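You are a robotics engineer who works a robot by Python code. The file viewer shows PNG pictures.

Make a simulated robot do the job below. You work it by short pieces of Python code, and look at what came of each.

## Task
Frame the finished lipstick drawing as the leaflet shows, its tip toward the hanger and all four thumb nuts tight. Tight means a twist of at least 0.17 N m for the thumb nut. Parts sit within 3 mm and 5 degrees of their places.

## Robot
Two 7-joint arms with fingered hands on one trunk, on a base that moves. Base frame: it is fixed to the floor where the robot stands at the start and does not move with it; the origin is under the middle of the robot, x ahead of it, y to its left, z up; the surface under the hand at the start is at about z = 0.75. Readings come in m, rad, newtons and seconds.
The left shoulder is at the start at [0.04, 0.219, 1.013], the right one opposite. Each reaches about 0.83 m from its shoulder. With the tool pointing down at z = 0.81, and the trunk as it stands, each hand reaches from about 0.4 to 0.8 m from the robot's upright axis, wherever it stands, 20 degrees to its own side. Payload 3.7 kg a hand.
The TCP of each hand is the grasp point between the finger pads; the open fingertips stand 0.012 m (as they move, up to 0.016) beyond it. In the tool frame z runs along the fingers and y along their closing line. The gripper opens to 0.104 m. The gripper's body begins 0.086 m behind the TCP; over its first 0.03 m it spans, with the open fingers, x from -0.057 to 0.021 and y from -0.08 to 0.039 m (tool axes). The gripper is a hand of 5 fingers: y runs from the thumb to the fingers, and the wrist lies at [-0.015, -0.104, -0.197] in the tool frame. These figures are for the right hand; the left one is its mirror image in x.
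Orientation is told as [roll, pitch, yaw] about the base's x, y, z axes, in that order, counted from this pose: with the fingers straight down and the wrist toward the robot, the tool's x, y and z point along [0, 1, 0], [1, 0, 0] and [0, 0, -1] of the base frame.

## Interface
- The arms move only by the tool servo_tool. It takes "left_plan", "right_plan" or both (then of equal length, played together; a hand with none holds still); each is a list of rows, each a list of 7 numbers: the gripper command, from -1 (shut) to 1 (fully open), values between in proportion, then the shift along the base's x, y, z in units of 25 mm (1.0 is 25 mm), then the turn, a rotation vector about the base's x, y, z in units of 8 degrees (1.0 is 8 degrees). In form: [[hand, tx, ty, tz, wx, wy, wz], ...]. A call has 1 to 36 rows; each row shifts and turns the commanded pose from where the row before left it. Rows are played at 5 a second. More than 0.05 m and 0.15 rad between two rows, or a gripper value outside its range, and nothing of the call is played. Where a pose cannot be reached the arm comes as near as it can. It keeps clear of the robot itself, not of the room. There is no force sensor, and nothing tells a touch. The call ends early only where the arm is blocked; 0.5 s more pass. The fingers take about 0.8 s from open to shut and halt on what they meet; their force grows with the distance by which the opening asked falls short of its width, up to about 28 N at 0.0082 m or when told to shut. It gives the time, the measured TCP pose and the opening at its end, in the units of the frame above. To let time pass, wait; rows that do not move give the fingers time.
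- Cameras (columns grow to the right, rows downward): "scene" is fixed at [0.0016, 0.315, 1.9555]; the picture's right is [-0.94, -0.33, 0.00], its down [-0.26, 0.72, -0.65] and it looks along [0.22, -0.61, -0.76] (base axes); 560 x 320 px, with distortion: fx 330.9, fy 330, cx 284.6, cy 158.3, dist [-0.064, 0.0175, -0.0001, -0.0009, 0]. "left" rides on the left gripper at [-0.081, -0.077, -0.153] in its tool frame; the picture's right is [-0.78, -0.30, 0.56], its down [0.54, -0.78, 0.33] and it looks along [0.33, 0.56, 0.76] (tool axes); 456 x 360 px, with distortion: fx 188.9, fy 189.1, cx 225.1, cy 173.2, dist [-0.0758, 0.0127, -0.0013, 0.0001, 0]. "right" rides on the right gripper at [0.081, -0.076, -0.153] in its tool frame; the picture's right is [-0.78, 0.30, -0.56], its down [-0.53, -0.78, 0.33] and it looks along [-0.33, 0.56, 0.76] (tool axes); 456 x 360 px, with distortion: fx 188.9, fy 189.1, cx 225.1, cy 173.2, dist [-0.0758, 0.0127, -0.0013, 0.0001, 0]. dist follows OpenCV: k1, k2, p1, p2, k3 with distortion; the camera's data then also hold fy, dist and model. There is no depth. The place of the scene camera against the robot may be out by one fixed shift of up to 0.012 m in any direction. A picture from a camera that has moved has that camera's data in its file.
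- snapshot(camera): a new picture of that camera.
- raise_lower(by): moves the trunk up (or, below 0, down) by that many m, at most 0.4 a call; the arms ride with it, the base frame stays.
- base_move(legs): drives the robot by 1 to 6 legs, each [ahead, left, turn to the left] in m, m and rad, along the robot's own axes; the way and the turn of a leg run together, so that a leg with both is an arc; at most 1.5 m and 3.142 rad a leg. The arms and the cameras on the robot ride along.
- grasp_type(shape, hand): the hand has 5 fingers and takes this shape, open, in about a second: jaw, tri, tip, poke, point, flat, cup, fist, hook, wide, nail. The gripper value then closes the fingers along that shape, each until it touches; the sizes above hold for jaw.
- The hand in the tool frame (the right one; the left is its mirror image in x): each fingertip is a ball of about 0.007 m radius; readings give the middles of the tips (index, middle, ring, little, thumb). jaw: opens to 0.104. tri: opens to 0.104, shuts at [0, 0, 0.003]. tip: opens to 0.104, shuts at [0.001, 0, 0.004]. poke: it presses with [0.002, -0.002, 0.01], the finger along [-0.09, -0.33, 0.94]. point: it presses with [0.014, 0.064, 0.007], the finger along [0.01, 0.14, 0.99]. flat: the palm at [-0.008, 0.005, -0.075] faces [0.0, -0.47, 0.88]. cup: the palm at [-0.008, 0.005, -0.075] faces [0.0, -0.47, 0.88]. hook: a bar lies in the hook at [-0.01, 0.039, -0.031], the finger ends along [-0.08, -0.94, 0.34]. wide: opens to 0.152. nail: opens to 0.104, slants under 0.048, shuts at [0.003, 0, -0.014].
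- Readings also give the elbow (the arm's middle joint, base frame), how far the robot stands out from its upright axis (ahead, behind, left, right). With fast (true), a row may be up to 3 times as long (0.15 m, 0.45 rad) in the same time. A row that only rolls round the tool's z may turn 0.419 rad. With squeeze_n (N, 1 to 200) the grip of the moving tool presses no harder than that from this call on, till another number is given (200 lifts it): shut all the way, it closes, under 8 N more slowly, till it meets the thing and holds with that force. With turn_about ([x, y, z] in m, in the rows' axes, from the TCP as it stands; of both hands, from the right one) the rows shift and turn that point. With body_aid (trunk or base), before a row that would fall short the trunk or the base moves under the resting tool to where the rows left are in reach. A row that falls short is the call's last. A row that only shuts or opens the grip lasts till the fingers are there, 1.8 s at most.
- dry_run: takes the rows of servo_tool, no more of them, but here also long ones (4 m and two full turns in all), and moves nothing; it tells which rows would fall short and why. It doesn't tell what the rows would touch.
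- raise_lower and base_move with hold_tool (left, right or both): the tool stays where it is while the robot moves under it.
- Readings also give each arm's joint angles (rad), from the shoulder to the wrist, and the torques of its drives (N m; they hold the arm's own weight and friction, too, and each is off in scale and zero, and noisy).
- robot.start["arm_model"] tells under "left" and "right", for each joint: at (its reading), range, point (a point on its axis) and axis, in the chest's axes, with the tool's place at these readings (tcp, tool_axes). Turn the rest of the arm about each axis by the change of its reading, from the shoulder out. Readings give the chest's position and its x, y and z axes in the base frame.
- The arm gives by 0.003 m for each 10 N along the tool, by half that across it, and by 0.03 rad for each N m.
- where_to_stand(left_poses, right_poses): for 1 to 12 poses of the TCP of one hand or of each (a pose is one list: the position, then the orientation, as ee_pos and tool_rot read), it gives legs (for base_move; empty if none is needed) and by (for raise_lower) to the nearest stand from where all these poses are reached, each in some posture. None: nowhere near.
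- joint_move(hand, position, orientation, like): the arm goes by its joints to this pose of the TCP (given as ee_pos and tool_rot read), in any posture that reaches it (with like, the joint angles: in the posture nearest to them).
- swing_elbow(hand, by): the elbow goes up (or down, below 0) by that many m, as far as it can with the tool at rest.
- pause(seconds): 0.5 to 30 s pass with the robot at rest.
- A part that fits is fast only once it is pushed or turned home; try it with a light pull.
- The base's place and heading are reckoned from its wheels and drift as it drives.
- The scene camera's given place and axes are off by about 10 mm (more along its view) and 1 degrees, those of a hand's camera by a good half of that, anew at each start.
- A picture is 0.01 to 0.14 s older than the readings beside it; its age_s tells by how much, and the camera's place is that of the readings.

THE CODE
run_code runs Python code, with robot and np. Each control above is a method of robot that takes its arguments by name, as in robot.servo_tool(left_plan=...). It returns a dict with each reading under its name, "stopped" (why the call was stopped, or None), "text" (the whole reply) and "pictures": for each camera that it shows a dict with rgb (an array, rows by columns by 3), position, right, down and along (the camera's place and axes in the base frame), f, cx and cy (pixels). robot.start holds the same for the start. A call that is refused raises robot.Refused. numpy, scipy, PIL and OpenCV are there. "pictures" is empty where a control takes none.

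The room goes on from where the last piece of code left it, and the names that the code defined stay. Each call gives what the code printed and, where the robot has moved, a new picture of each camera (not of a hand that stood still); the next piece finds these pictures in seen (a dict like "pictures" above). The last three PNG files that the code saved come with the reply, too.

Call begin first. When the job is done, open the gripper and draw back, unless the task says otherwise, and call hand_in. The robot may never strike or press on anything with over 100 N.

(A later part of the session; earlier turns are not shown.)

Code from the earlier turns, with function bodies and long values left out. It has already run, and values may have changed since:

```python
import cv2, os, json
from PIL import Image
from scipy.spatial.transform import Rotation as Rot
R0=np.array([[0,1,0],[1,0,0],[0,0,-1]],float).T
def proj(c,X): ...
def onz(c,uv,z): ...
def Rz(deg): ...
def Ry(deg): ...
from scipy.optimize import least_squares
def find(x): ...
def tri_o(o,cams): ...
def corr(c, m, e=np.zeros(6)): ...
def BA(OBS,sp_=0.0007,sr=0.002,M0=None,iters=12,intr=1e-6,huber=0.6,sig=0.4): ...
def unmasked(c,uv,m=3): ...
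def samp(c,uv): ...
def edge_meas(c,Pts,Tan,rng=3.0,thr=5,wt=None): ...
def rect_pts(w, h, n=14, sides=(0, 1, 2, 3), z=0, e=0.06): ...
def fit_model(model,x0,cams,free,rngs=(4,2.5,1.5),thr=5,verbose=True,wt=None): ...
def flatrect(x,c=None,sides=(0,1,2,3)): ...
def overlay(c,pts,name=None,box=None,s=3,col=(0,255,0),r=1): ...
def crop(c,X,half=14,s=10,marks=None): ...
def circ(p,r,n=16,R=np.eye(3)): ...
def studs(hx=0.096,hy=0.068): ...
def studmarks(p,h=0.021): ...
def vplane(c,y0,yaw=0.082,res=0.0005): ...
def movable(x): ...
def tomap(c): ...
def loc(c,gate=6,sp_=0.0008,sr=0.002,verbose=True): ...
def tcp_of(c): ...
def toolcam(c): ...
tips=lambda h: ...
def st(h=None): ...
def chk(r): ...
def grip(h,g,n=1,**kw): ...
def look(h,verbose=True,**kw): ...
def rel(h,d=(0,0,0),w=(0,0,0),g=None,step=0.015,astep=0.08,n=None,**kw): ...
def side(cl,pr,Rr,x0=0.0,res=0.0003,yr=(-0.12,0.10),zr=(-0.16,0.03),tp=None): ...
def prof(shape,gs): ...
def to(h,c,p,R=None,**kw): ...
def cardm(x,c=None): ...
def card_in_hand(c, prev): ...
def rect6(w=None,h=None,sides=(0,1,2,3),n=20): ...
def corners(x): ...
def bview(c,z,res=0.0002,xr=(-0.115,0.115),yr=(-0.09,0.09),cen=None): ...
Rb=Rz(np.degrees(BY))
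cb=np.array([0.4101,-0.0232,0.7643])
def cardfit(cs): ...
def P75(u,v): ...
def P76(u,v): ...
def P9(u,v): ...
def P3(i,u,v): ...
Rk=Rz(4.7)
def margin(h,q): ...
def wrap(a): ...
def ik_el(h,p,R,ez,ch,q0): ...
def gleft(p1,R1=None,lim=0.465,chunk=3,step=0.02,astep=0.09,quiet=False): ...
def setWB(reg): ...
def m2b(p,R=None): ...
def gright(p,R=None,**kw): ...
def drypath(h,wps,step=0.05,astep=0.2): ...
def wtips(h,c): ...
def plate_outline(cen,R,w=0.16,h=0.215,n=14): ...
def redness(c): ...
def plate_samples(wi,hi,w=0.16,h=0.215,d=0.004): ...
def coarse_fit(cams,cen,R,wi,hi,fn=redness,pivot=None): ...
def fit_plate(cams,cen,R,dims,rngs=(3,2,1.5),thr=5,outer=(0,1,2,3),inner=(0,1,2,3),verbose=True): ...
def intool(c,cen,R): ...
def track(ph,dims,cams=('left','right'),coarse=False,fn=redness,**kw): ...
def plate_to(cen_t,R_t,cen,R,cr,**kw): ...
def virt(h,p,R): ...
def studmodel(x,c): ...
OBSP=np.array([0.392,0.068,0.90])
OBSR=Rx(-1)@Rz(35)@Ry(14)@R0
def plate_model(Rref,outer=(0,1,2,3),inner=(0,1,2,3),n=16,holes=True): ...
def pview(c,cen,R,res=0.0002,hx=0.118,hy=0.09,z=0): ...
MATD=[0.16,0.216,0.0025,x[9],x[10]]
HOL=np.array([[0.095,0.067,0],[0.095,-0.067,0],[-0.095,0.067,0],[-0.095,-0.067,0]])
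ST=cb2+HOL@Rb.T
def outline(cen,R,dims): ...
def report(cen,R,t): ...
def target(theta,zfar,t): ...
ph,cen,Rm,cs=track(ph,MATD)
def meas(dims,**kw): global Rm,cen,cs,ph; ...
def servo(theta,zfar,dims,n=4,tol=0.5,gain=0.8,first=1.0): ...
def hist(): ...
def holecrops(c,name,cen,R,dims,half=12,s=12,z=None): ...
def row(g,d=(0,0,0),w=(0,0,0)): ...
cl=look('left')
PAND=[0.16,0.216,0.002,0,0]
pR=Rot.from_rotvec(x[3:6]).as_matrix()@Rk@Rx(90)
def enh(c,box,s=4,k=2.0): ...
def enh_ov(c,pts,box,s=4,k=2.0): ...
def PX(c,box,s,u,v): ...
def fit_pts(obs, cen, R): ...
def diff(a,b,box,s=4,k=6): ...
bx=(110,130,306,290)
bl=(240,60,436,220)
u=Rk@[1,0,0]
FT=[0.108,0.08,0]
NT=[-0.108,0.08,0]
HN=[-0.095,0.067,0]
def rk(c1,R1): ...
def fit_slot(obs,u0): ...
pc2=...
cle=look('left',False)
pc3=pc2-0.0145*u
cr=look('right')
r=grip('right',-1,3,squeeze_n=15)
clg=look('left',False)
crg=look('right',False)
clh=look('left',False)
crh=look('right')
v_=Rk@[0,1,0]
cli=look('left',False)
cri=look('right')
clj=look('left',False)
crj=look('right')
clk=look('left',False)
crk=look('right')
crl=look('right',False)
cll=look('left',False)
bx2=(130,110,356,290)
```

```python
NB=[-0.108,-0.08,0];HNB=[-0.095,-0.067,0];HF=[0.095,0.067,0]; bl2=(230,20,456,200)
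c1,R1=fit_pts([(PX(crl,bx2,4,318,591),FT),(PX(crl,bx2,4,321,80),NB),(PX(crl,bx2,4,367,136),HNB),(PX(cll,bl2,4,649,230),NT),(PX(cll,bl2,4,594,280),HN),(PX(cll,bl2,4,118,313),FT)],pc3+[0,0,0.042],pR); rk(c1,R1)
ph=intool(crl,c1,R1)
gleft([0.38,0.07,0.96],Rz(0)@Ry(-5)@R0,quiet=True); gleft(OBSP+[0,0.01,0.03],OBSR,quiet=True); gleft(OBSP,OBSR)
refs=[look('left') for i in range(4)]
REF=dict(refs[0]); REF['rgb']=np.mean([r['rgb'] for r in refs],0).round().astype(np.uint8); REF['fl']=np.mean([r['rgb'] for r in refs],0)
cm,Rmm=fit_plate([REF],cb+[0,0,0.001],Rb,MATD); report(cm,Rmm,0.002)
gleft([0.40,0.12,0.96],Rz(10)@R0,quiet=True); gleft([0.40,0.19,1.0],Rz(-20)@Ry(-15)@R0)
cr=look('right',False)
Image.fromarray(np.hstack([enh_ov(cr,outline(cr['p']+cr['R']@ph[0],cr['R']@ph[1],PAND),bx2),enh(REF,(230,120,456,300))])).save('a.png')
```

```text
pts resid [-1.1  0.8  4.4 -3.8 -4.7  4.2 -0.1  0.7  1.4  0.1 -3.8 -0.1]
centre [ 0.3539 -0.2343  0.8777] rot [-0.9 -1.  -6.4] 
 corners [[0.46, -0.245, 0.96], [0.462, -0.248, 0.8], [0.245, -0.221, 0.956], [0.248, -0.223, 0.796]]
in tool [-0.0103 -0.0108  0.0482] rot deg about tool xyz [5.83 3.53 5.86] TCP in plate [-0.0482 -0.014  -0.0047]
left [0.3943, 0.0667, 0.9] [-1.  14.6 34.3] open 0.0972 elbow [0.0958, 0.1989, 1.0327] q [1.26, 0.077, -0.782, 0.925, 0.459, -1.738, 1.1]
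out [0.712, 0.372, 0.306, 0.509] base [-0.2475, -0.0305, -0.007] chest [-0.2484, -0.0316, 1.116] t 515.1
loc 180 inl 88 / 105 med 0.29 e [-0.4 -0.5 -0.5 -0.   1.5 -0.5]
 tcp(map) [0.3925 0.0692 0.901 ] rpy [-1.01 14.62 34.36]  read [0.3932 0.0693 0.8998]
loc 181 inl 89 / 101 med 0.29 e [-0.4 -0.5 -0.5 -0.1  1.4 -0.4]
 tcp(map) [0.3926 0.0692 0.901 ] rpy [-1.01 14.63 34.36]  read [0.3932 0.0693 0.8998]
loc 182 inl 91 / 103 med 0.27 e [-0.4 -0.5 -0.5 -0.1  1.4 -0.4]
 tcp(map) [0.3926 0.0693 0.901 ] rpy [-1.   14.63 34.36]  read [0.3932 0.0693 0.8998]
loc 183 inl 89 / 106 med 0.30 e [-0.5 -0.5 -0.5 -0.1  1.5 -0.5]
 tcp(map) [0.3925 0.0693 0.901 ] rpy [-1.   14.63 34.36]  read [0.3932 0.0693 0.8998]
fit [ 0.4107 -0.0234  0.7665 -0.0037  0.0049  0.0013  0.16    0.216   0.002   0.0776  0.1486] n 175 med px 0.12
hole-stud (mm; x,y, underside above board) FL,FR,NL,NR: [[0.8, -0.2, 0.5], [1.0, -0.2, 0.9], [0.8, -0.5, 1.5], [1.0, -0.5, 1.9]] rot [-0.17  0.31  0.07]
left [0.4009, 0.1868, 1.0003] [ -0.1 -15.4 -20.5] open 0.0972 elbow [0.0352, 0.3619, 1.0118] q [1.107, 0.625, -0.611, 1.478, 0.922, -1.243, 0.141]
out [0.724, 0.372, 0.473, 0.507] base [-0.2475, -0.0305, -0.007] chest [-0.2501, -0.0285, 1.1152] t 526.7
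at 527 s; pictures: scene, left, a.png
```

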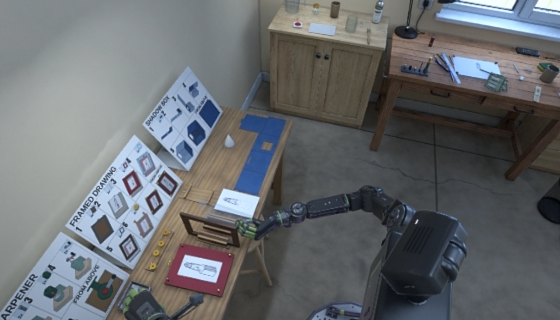

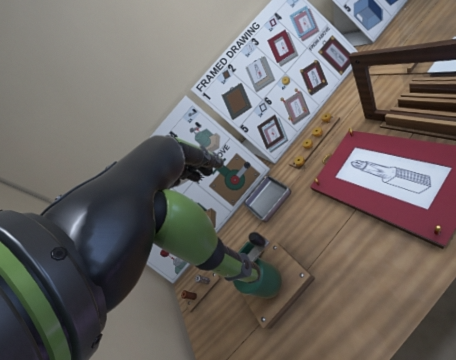

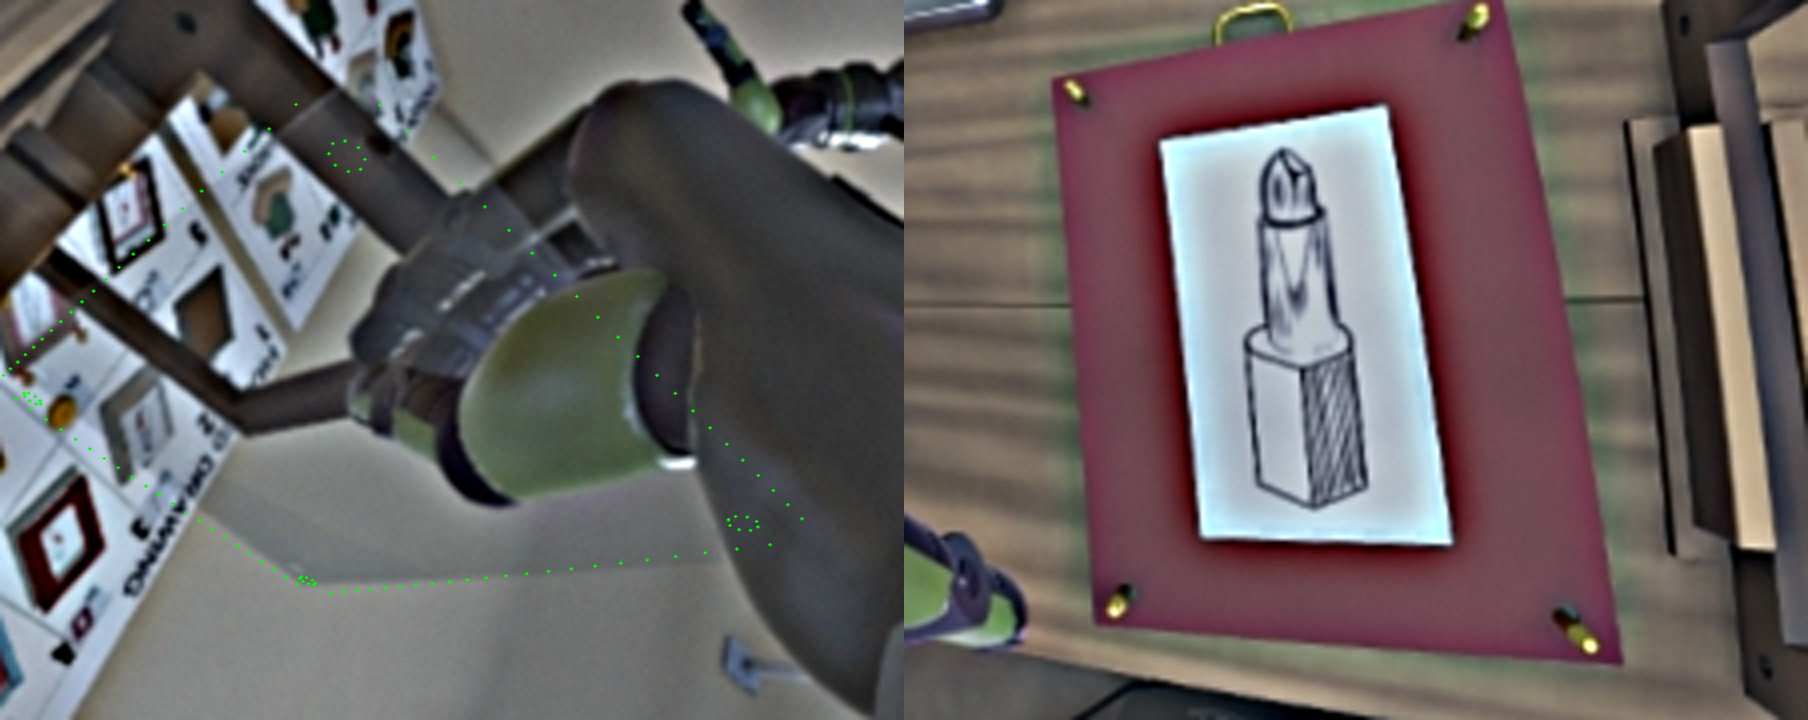

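```python
c1,R1=fit_pts([(PX(crl,bx2,4,318,591),FT),(PX(crl,bx2,4,367,136),HNB),(PX(cll,bl2,4,649,230),NT),(PX(cll,bl2,4,594,280),HN),(PX(cll,bl2,4,118,313),FT)],c1,R1); rk(c1,R1)
ph=intool(crl,c1,R1)
rel('right',[0,0,0.155],step=0.02)
cr=look('right',False); cen=cr['p']+cr['R']@ph[0]; Rm=cr['R']@ph[1]; print(cen,outline(cen,Rm,PAND).min(0)); cra=cr
plate_to([0.40,-0.20,1.01],Rb,cen,Rm,cr,astep=0.1); st('right'); cr=look('right',False); print(tips('right'))
bx3=(100,100,356,290)
Image.fromarray(np.hstack([enh_ov(c,outline(c['p']+c['R']@ph[0],c['R']@ph[1],PAND),bx3) for c in (cra,cr)])).save('a.png')
```

```text
pts resid [-1.8  0.9  0.4  0.2 -0.1  0.5  1.5  0.2 -2.8  0.1]
centre [ 0.3524 -0.2323  0.8775] rot [ 0.3 -0.3 -7.1] 
 corners [[0.459, -0.246, 0.958], [0.46, -0.245, 0.798], [0.245, -0.219, 0.957], [0.246, -0.219, 0.797]]
in tool [-0.0104 -0.0089  0.0467] rot deg about tool xyz [6.51 4.27 6.98] TCP in plate [-0.0464 -0.0145 -0.0021]
[ 0.3714 -0.201   1.033 ] [ 0.2631 -0.2066  0.9524]
right [0.3561, -0.2229, 1.0077] [  41.7   80.4 -125.4] open 0.0001 elbow [-0.0044, -0.4156, 1.2914] q [2.323, 0.581, -2.532, 1.922, 1.026, -0.597, -1.763]
out [0.725, 0.37, 0.474, 0.46] base [-0.2475, -0.0305, -0.007] chest [-0.2483, -0.0302, 1.118] t 537.7
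[[ 0.0062  0.0048  0.0039]
 [-0.0109  0.0035  0.0025]
 [-0.0271  0.0012 -0.0015]
 [-0.042   0.0035 -0.0121]
 [-0.0001 -0.0069  0.0029]]
at 538 s; pictures: scene, right
```

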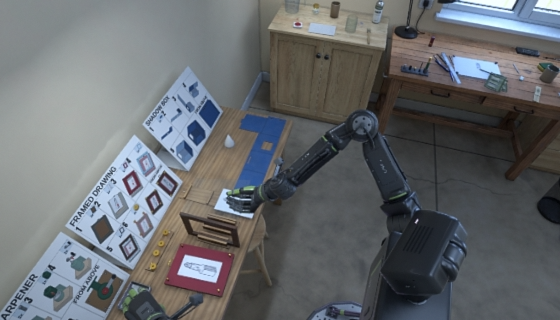

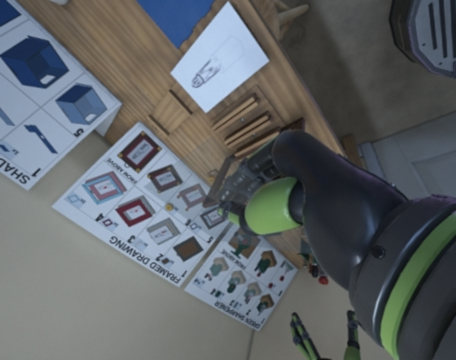

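```python
Image.fromarray(np.hstack([enh_ov(c,outline(c['p']+c['R']@ph[0],c['R']@ph[1],PAND),bx3) for c in (cra,cr)])).save('p1.png')
Image.fromarray(enh(cr,bx3,5,1.5)).save('p2.png')
```

```text
at 538 s; pictures: p2.png
```

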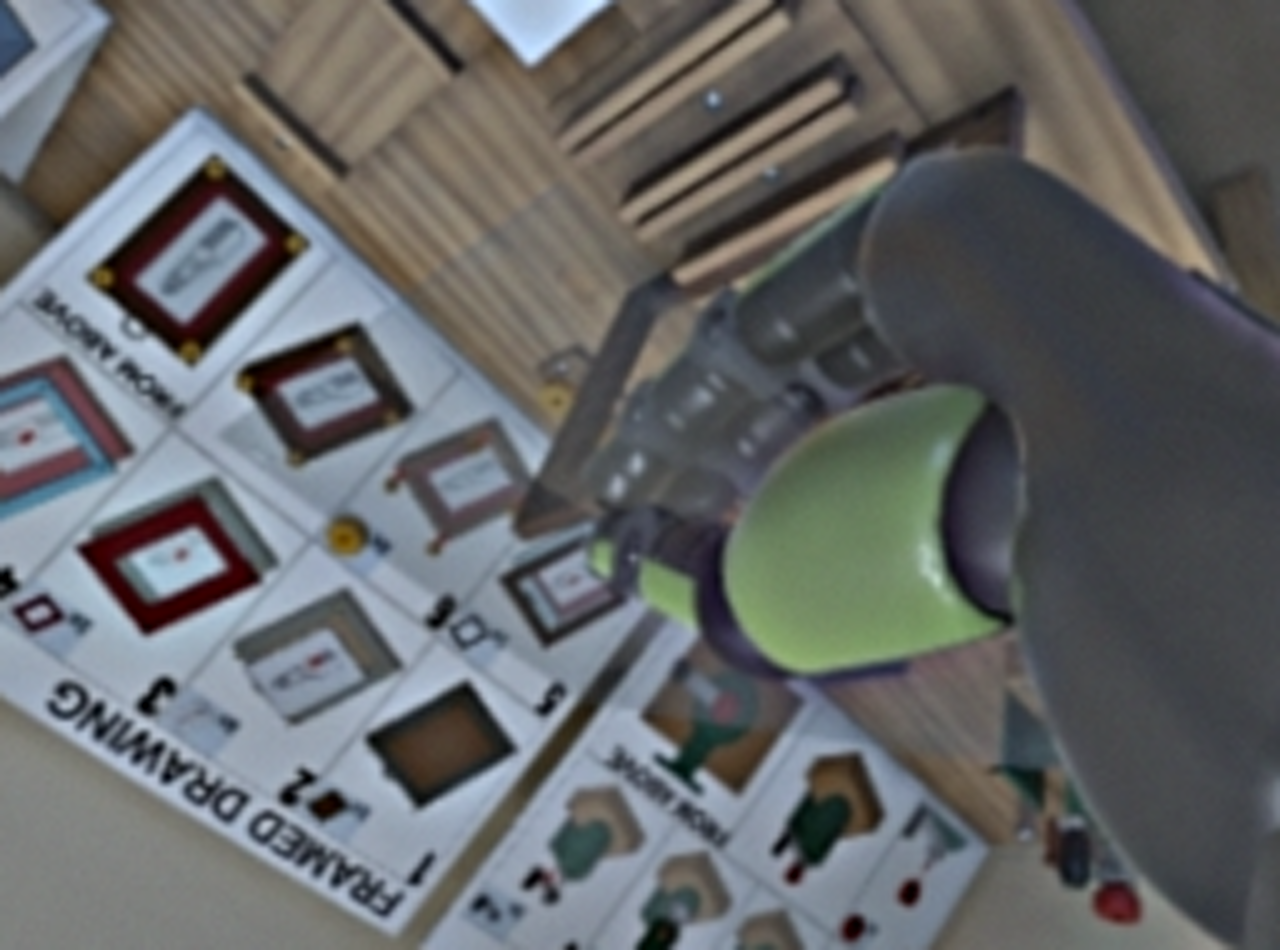

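```python
FB=[0.108,-0.08,0]
cen=cr['p']+cr['R']@ph[0]; Rm=cr['R']@ph[1]
print('pred px',(proj(cr,np.array([FB,FT,NB])@Rm.T+cen)-bx3[:2]+0.5)*5-0.5)
c1,R1=fit_plate([cr],cen,Rm,PAND,thr=3,rngs=(4,2.5,1.5),outer=(0,1,3)); intool(cr,c1,R1); print(np.degrees(Rot.from_matrix(Rb.T@R1).as_rotvec()))
Image.fromarray(enh_ov(cr,outline(c1,R1,PAND),bx3,5,1.5)).save('a.png')
```

```text
pred px [[144.37   518.9164]
 [538.5426 793.3991]
 [604.4404 109.5123]]
fit [ 0.4924 -0.1846  0.9914  0.0002  0.2258  0.046   0.16    0.216   0.002   0.      0.    ] n 26 med px 0.67
in tool [-0.0059 -0.0018  0.1425] rot deg about tool xyz [-6.03  0.76  9.21] TCP in plate [-0.1415 -0.0092 -0.0156]
[ 2.1513 13.2259  2.7254]
at 538 s; pictures: a.png
```

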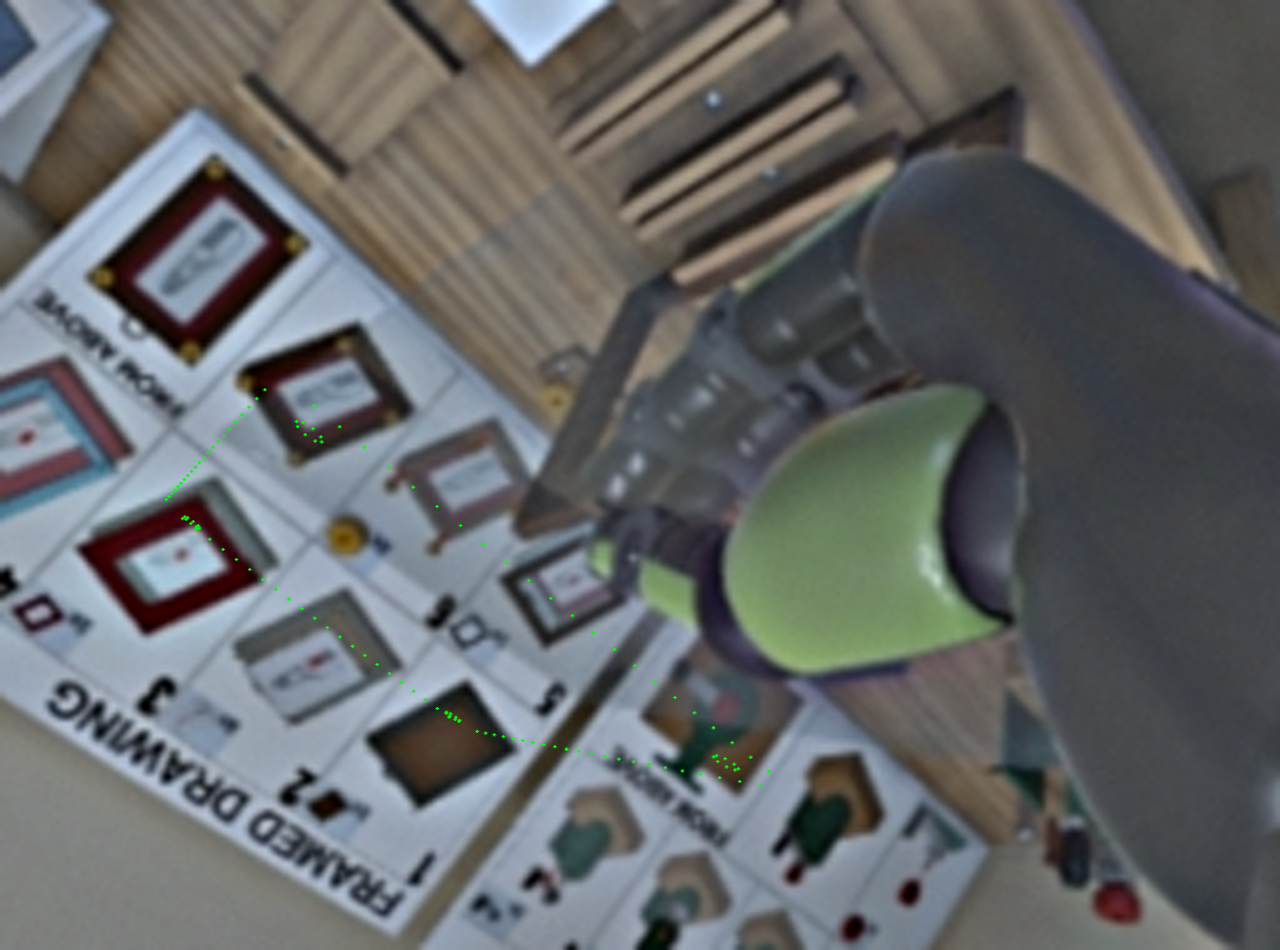

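```python
def linedist(c,A,B,uv):
    q=proj(c,A+(B-A)*np.linspace(0,1,200)[:,None]); i=min(np.argmin(np.linalg.norm(q-uv,axis=1)),198); t=q[i+1]-q[i]; t/=np.linalg.norm(t); d=uv-q[i]; return t[0]*d[1]-t[1]*d[0]
def fit_marks(pts,lines,cen,R,piv,st_=0.002):
    def PR(x):
        Rw=Rot.from_rotvec(x[3:]).as_matrix(); return piv+Rw@(cen-piv)+x[:3],Rw@R
    def f(x):
        c_,R_=PR(x)
        return np.concatenate([proj(c,c_+R_@np.array(L))[0]-uv for (c,uv),L in pts]+[[linedist(c,c_+R_@np.array(A),c_+R_@np.array(B),uv) for (c,uv),A,B in lines],x[:3]/st_,x[3:]/0.3])
    s=least_squares(f,np.zeros(6),x_scale=0.01,diff_step=None); print('resid',np.round(s.fun,1)); return PR(s.x)
Q=lambda u,v:PX(cr,bx3,5,u,v)
c1,R1=fit_marks([(Q(218,432),FB)],[(Q(440,265),FB,NB),(Q(565,180),FB,NB),(Q(330,515),FB,FT)],cen,Rm,cr['p']); intool(cr,c1,R1); print(np.degrees(Rot.from_matrix(Rb.T@R1).as_rotvec()))
Image.fromarray(enh_ov(cr,outline(c1,R1,PAND),bx3,5,1.5)).save('a.png')
```

```text
resid [-0.2 -0.1 -0.5  0.4  0.  -0.   0.3  0.  -0.2  0.8 -0. ]
in tool [-0.0121  0.002   0.0472] rot deg about tool xyz [-6.88  3.63  6.39] TCP in plate [-0.0463 -0.0151 -0.0021]
[-0.863  13.7976 -0.0099]
at 538 s; pictures: a.png
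```

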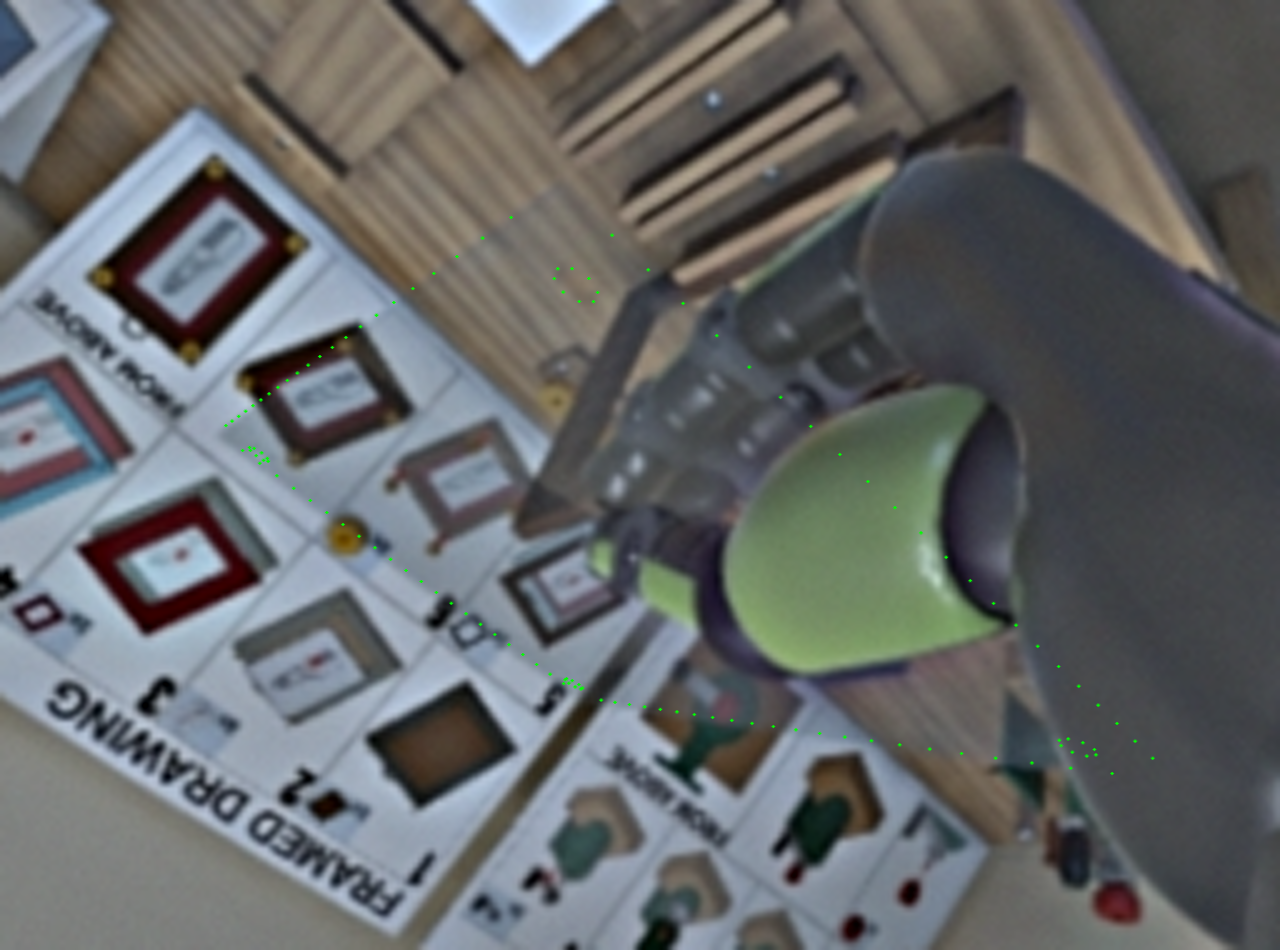

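```python
ph=intool(cr,c1,R1); cen,Rm=c1,R1
plate_to([0.410,-0.016,0.995],Rb@Ry(12),cen,Rm,cr); st('right')
rel('right',[0,0,-0.152],step=0.02); st('right')
gleft([0.40,0.12,0.96],Rz(10)@R0,quiet=True); gleft(OBSP+[0,0.01,0.03],OBSR,quiet=True); gleft(OBSP,OBSR)
def avg_look(h,n=3):
    c=look(h,False); ims=[c['rgb']]+[robot.snapshot(camera=h)['pictures'][h]['rgb'] for i in range(n-1)]
    c['fl']=np.mean(ims,0); c['rgb']=c['fl'].round().astype(np.uint8); return c
def warp_ref(c,ref,z=0.762):
    jj,ii=np.meshgrid(np.arange(456),np.arange(360)); uv=np.c_[jj.ravel(),ii.ravel()].astype(float)
    m=proj(ref,onz(c,uv,z)).reshape(360,456,2).astype(np.float32)
    return m
def diffimg(c,ref,box=(225,90,456,340)):
    m=warp_ref(c,ref); R_=ref['fl'].astype(np.float32); W=cv2.remap(R_,m[...,0],m[...,1],cv2.INTER_CUBIC)
    g=lambda im:cv2.GaussianBlur(im.mean(2).astype(np.float32),(0,0),0.7)
    hp=lambda a:a-cv2.GaussianBlur(a,(0,0),5)
    mk=np.zeros((360,456),np.uint8); mk[60:235,240:450]=255
    Hm=np.eye(2,3,dtype=np.float32)
    try: cc,Hm=cv2.findTransformECC(hp(g(c['fl'])),hp(g(W)),Hm,cv2.MOTION_AFFINE,(3,60,1e-6),mk,1)
    except Exception as e: print('ecc fail')
    m=cv2.warpAffine(m,Hm,(456,360),flags=cv2.INTER_LINEAR|cv2.WARP_INVERSE_MAP,borderMode=cv2.BORDER_REPLICATE); W=cv2.remap(R_,m[...,0],m[...,1],cv2.INTER_CUBIC)
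    a=c['fl'][20:110,260:440]; b=W[20:110,260:440]; W=W*(a.sum((0,1))/b.sum((0,1)))
    d=dict(c); d['fl']=128+3*(c['fl']-W); d['rgb']=np.clip(d['fl'],0,255).astype(np.uint8); d['W']=W; d['shift']=Hm@[340,200,1]-[340,200]
    return d
cl=avg_look('left'); cr=look('right',False); dl=diffimg(cl,REF); print(dl['shift'])
cen=cr['p']+cr['R']@ph[0]; Rm=cr['R']@ph[1]; report(cen,Rm,0.002)
bo=(216,70,456,350)
Image.fromarray(np.hstack([overlay(cl,outline(cen,Rm,PAND),None,bo,4),overlay(dl,outline(cen,Rm,PAND),None,bo,4)])).save('a.png')
```

```text
in tool [-0.0121  0.002   0.0472] rot deg about tool xyz [-6.88  3.63  6.39] TCP in plate [-0.0463 -0.0151 -0.0021]
right [0.3687, -0.0413, 1.0022] [  48.6   82.3 -119.1] open 0.0001 elbow [0.0765, -0.3089, 1.2365] q [1.995, 0.234, -2.084, 1.693, 1.011, -0.967, -1.651]
out [0.725, 0.371, 0.475, 0.342] base [-0.2475, -0.0305, -0.007] chest [-0.2483, -0.0284, 1.1167] t 543.7
right [0.3679, -0.0387, 0.852] [  49.    82.3 -118.6] open 0.0001 elbow [0.0992, -0.304, 1.1063] q [1.578, 0.222, -2.049, 1.58, 0.595, -1.005, -1.543]
out [0.724, 0.372, 0.474, 0.341] base [-0.2475, -0.0305, -0.007] chest [-0.2481, -0.0287, 1.1118] t 546.1
left [0.3911, 0.0676, 0.9008] [-0.6 14.3 34.4] open 0.0972 elbow [0.0977, 0.1983, 1.0327] q [1.255, 0.075, -0.785, 0.934, 0.45, -1.745, 1.101]
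out [0.711, 0.37, 0.307, 0.342] base [-0.2475, -0.0305, -0.007] chest [-0.247, -0.0298, 1.1181] t 552.6
[-0.4012  0.3187]
hole-stud (mm; x,y, underside above board) FL,FR,NL,NR: [[-0.4, 5.1, 57.7], [-1.0, 5.1, 58.1], [3.7, 6.1, 96.6], [3.0, 6.1, 96.9]] rot [-0.13 11.79 -0.28]
at 554 s; pictures: scene, right, left, a.png
```

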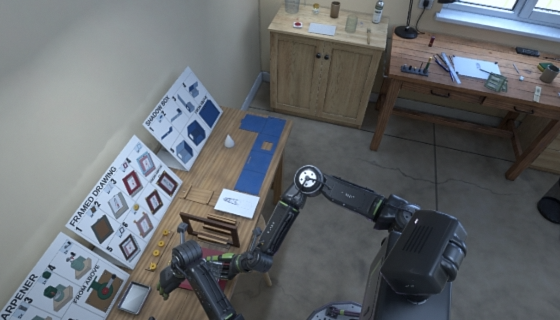

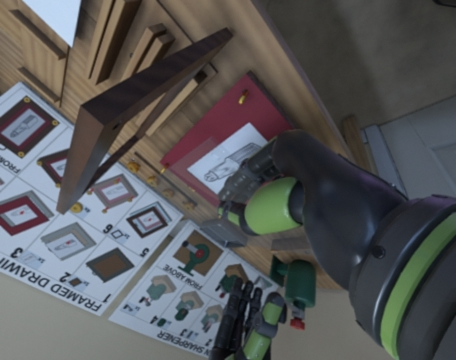

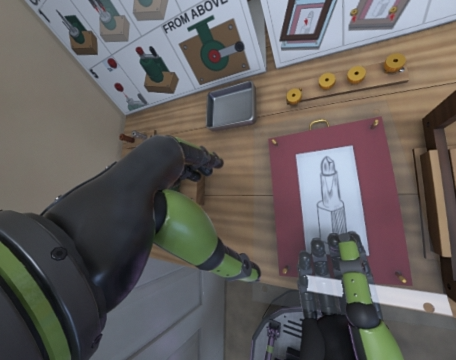

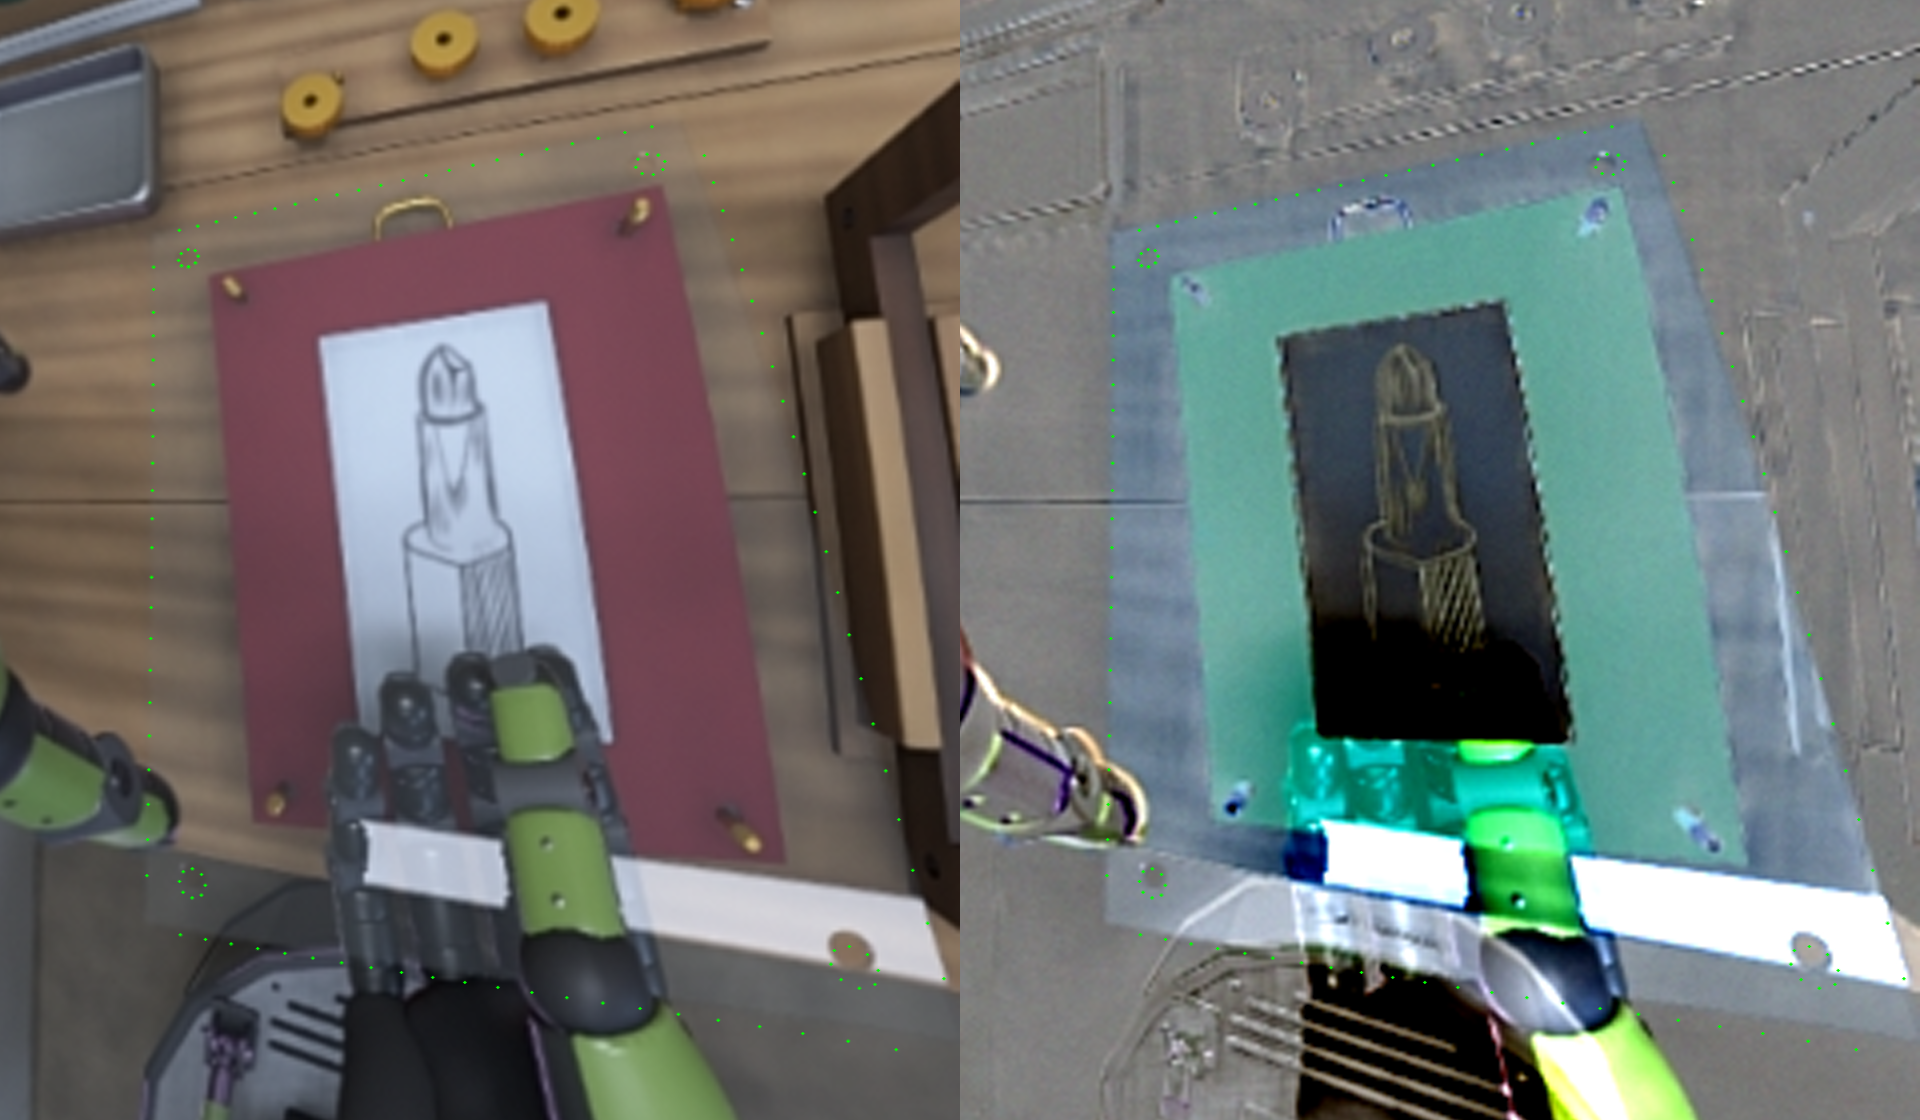

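```python
def fit_pane(dl,cr,cen,R,rngs=(5,3,1.5,1.5),verbose=False):
    m=plate_model(R,(0,1,2,3),(),n=36); x=np.array([*cen,0,0,0,*PAND])
    for rng in rngs:
        me=edge_meas(dl,*m(x,dl),rng=rng,thr=7)
        def f(y):
            xx=x.copy();xx[:6]=y; Rr=Rot.from_rotvec(y[3:]).as_matrix()@R
            pin=0 if cr is None else ((Rr.T@(cr['p']+cr['R']@[0,0,0.003]-y[:3]))[2]+0.0015)/0.0015*0.3
            return np.r_[((proj(dl,m(xx,dl)[0])-me[0])*me[1]).sum(1)[me[2]],pin,pin]
        s=least_squares(f,x[:6],loss='cauchy',f_scale=0.3 if rng<2 else 0.8,x_scale=0.001); x[:6]=s.x
    print('  n',len(s.fun),'med %.2f'%np.median(np.abs(s.fun)),end=' ')
    return x[:3],Rot.from_rotvec(x[3:6]).as_matrix()@R
def meas(dims,rngs=(4,2.5,1.5,1.5),held=True):
    global ph,cen,Rm,cs,dl
    cr=look('right',False); cl=avg_look('left',2); cs=[cr,cl]; dl=diffimg(cl,REF)
    if held: cen=cr['p']+cr['R']@ph[0]; Rm=cr['R']@ph[1]
    cen,Rm=fit_pane(dl,cr if held else None,cen,Rm,rngs); ph=(cr['R'].T@(cen-cr['p']),cr['R'].T@Rm)
    report(cen,Rm,dims[2])
    return ((HOL-[0,0,dims[2]/2])@Rm.T+cen-ST)@Rb*1000
d=meas(PAND,rngs=(6,4,2.5,1.5,1.5)); hist()
def shot(name='a.png'): Image.fromarray(np.hstack([overlay(cs[1],outline(cen,Rm,PAND),None,bo,4),overlay(dl,outline(cen,Rm,PAND),None,bo,4)])).save(name)
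ct,Rt=target(11.5,0.803,0.002); plate_to(ct,Rt,cen,Rm,cs[0],step=0.006,astep=0.03); d=meas(PAND); hist()
shot()
```

```text
n 131 med 0.39 hole-stud (mm; x,y, underside above board) FL,FR,NL,NR: [[1.6, 5.6, 55.1], [1.1, 5.6, 53.3], [6.2, 5.6, 96.6], [5.7, 5.6, 94.8]] rot [ 0.8  12.62 -0.09]
   t 552.6 hand [-6.81  3.95  3.98] [ 0.3674 -0.0389  0.8501] in tool [-0.0121  0.0043  0.0497] rot deg about tool xyz [-7.65  3.35  7.35] TCP in plate [-0.0491 -0.0148 -0.0006]
  n 134 med 0.40 hole-stud (mm; x,y, underside above board) FL,FR,NL,NR: [[0.9, -1.1, 37.8], [-0.2, -1.0, 41.7], [4.5, 1.4, 74.7], [3.5, 1.5, 78.7]] rot [-1.65 11.21 -0.61]
   t 561.5 hand [-7.53  2.86  3.95] [ 0.3663 -0.0441  0.8338] in tool [-0.012   0.0053  0.0499] rot deg about tool xyz [-7.32  3.91  5.73] TCP in plate [-0.0494 -0.0151  0.0003]
at 564 s; pictures: scene, right, a.png
```

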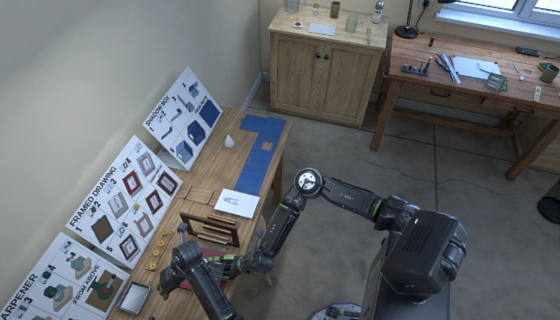

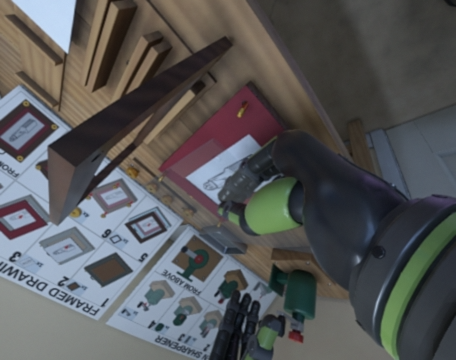

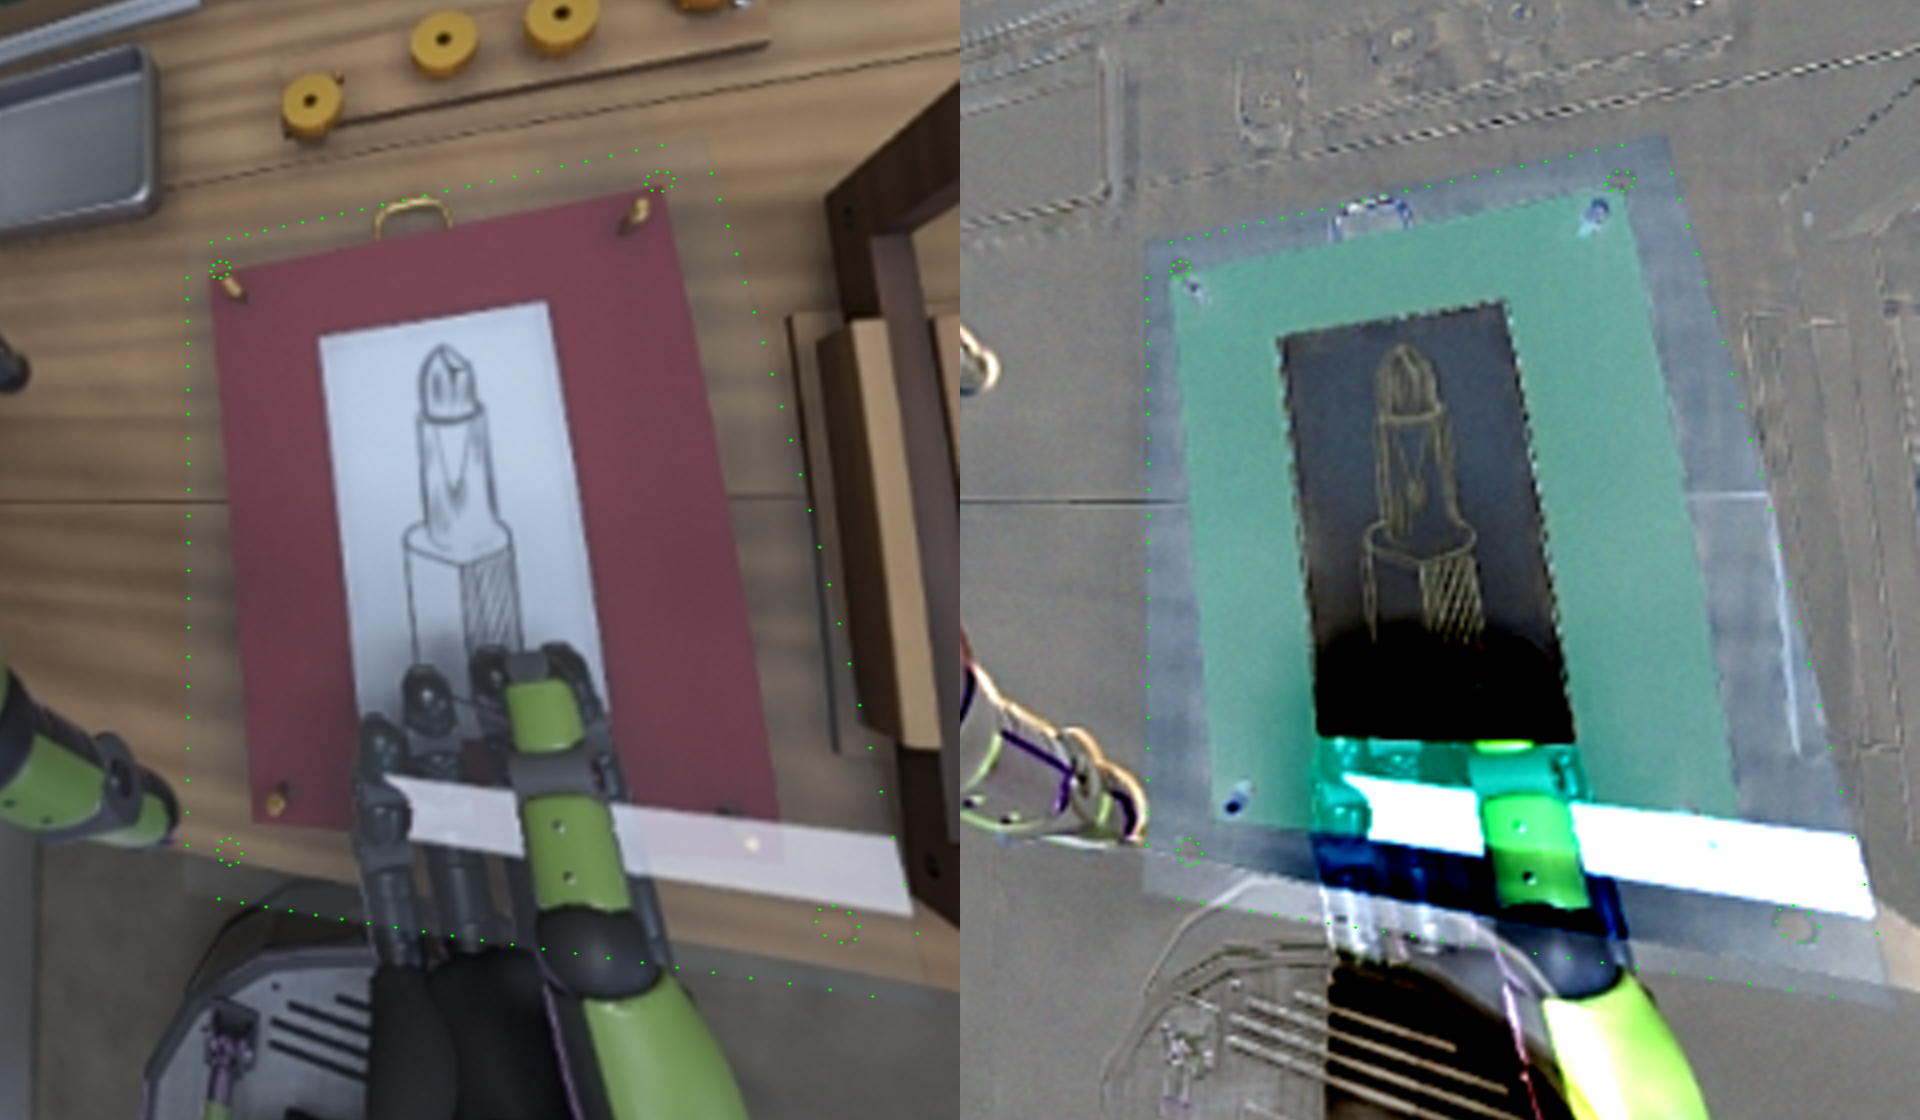

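```python
import inspect
d=meas(PAND); shot('a.png'); holecrops(cs[1],'b.png',cen,Rm,PAND,half=14,s=12)
Image.fromarray(np.hstack([cv2.resize(cs[1]['rgb'],None,fx=2,fy=2),cv2.resize(cs[0]['rgb'],None,fx=2,fy=2)])).save('c.png'); st('right')
```

```text
n 133 med 0.43 hole-stud (mm; x,y, underside above board) FL,FR,NL,NR: [[1.4, -2.7, 38.2], [-0.6, -2.7, 41.2], [5.2, 0.9, 75.9], [3.2, 0.9, 78.9]] rot [-1.21 11.46 -0.96]
right [0.3675, -0.0457, 0.8334] [  58.5   82.2 -109. ] open 0.0001 elbow [0.0972, -0.306, 1.0943] q [1.529, 0.22, -2.072, 1.56, 0.515, -1.004, -1.506]
out [0.711, 0.37, 0.307, 0.343] base [-0.2475, -0.0305, -0.007] chest [-0.2471, -0.0298, 1.1181] t 561.5
at 568 s; pictures: a.png, b.png, c.png
```

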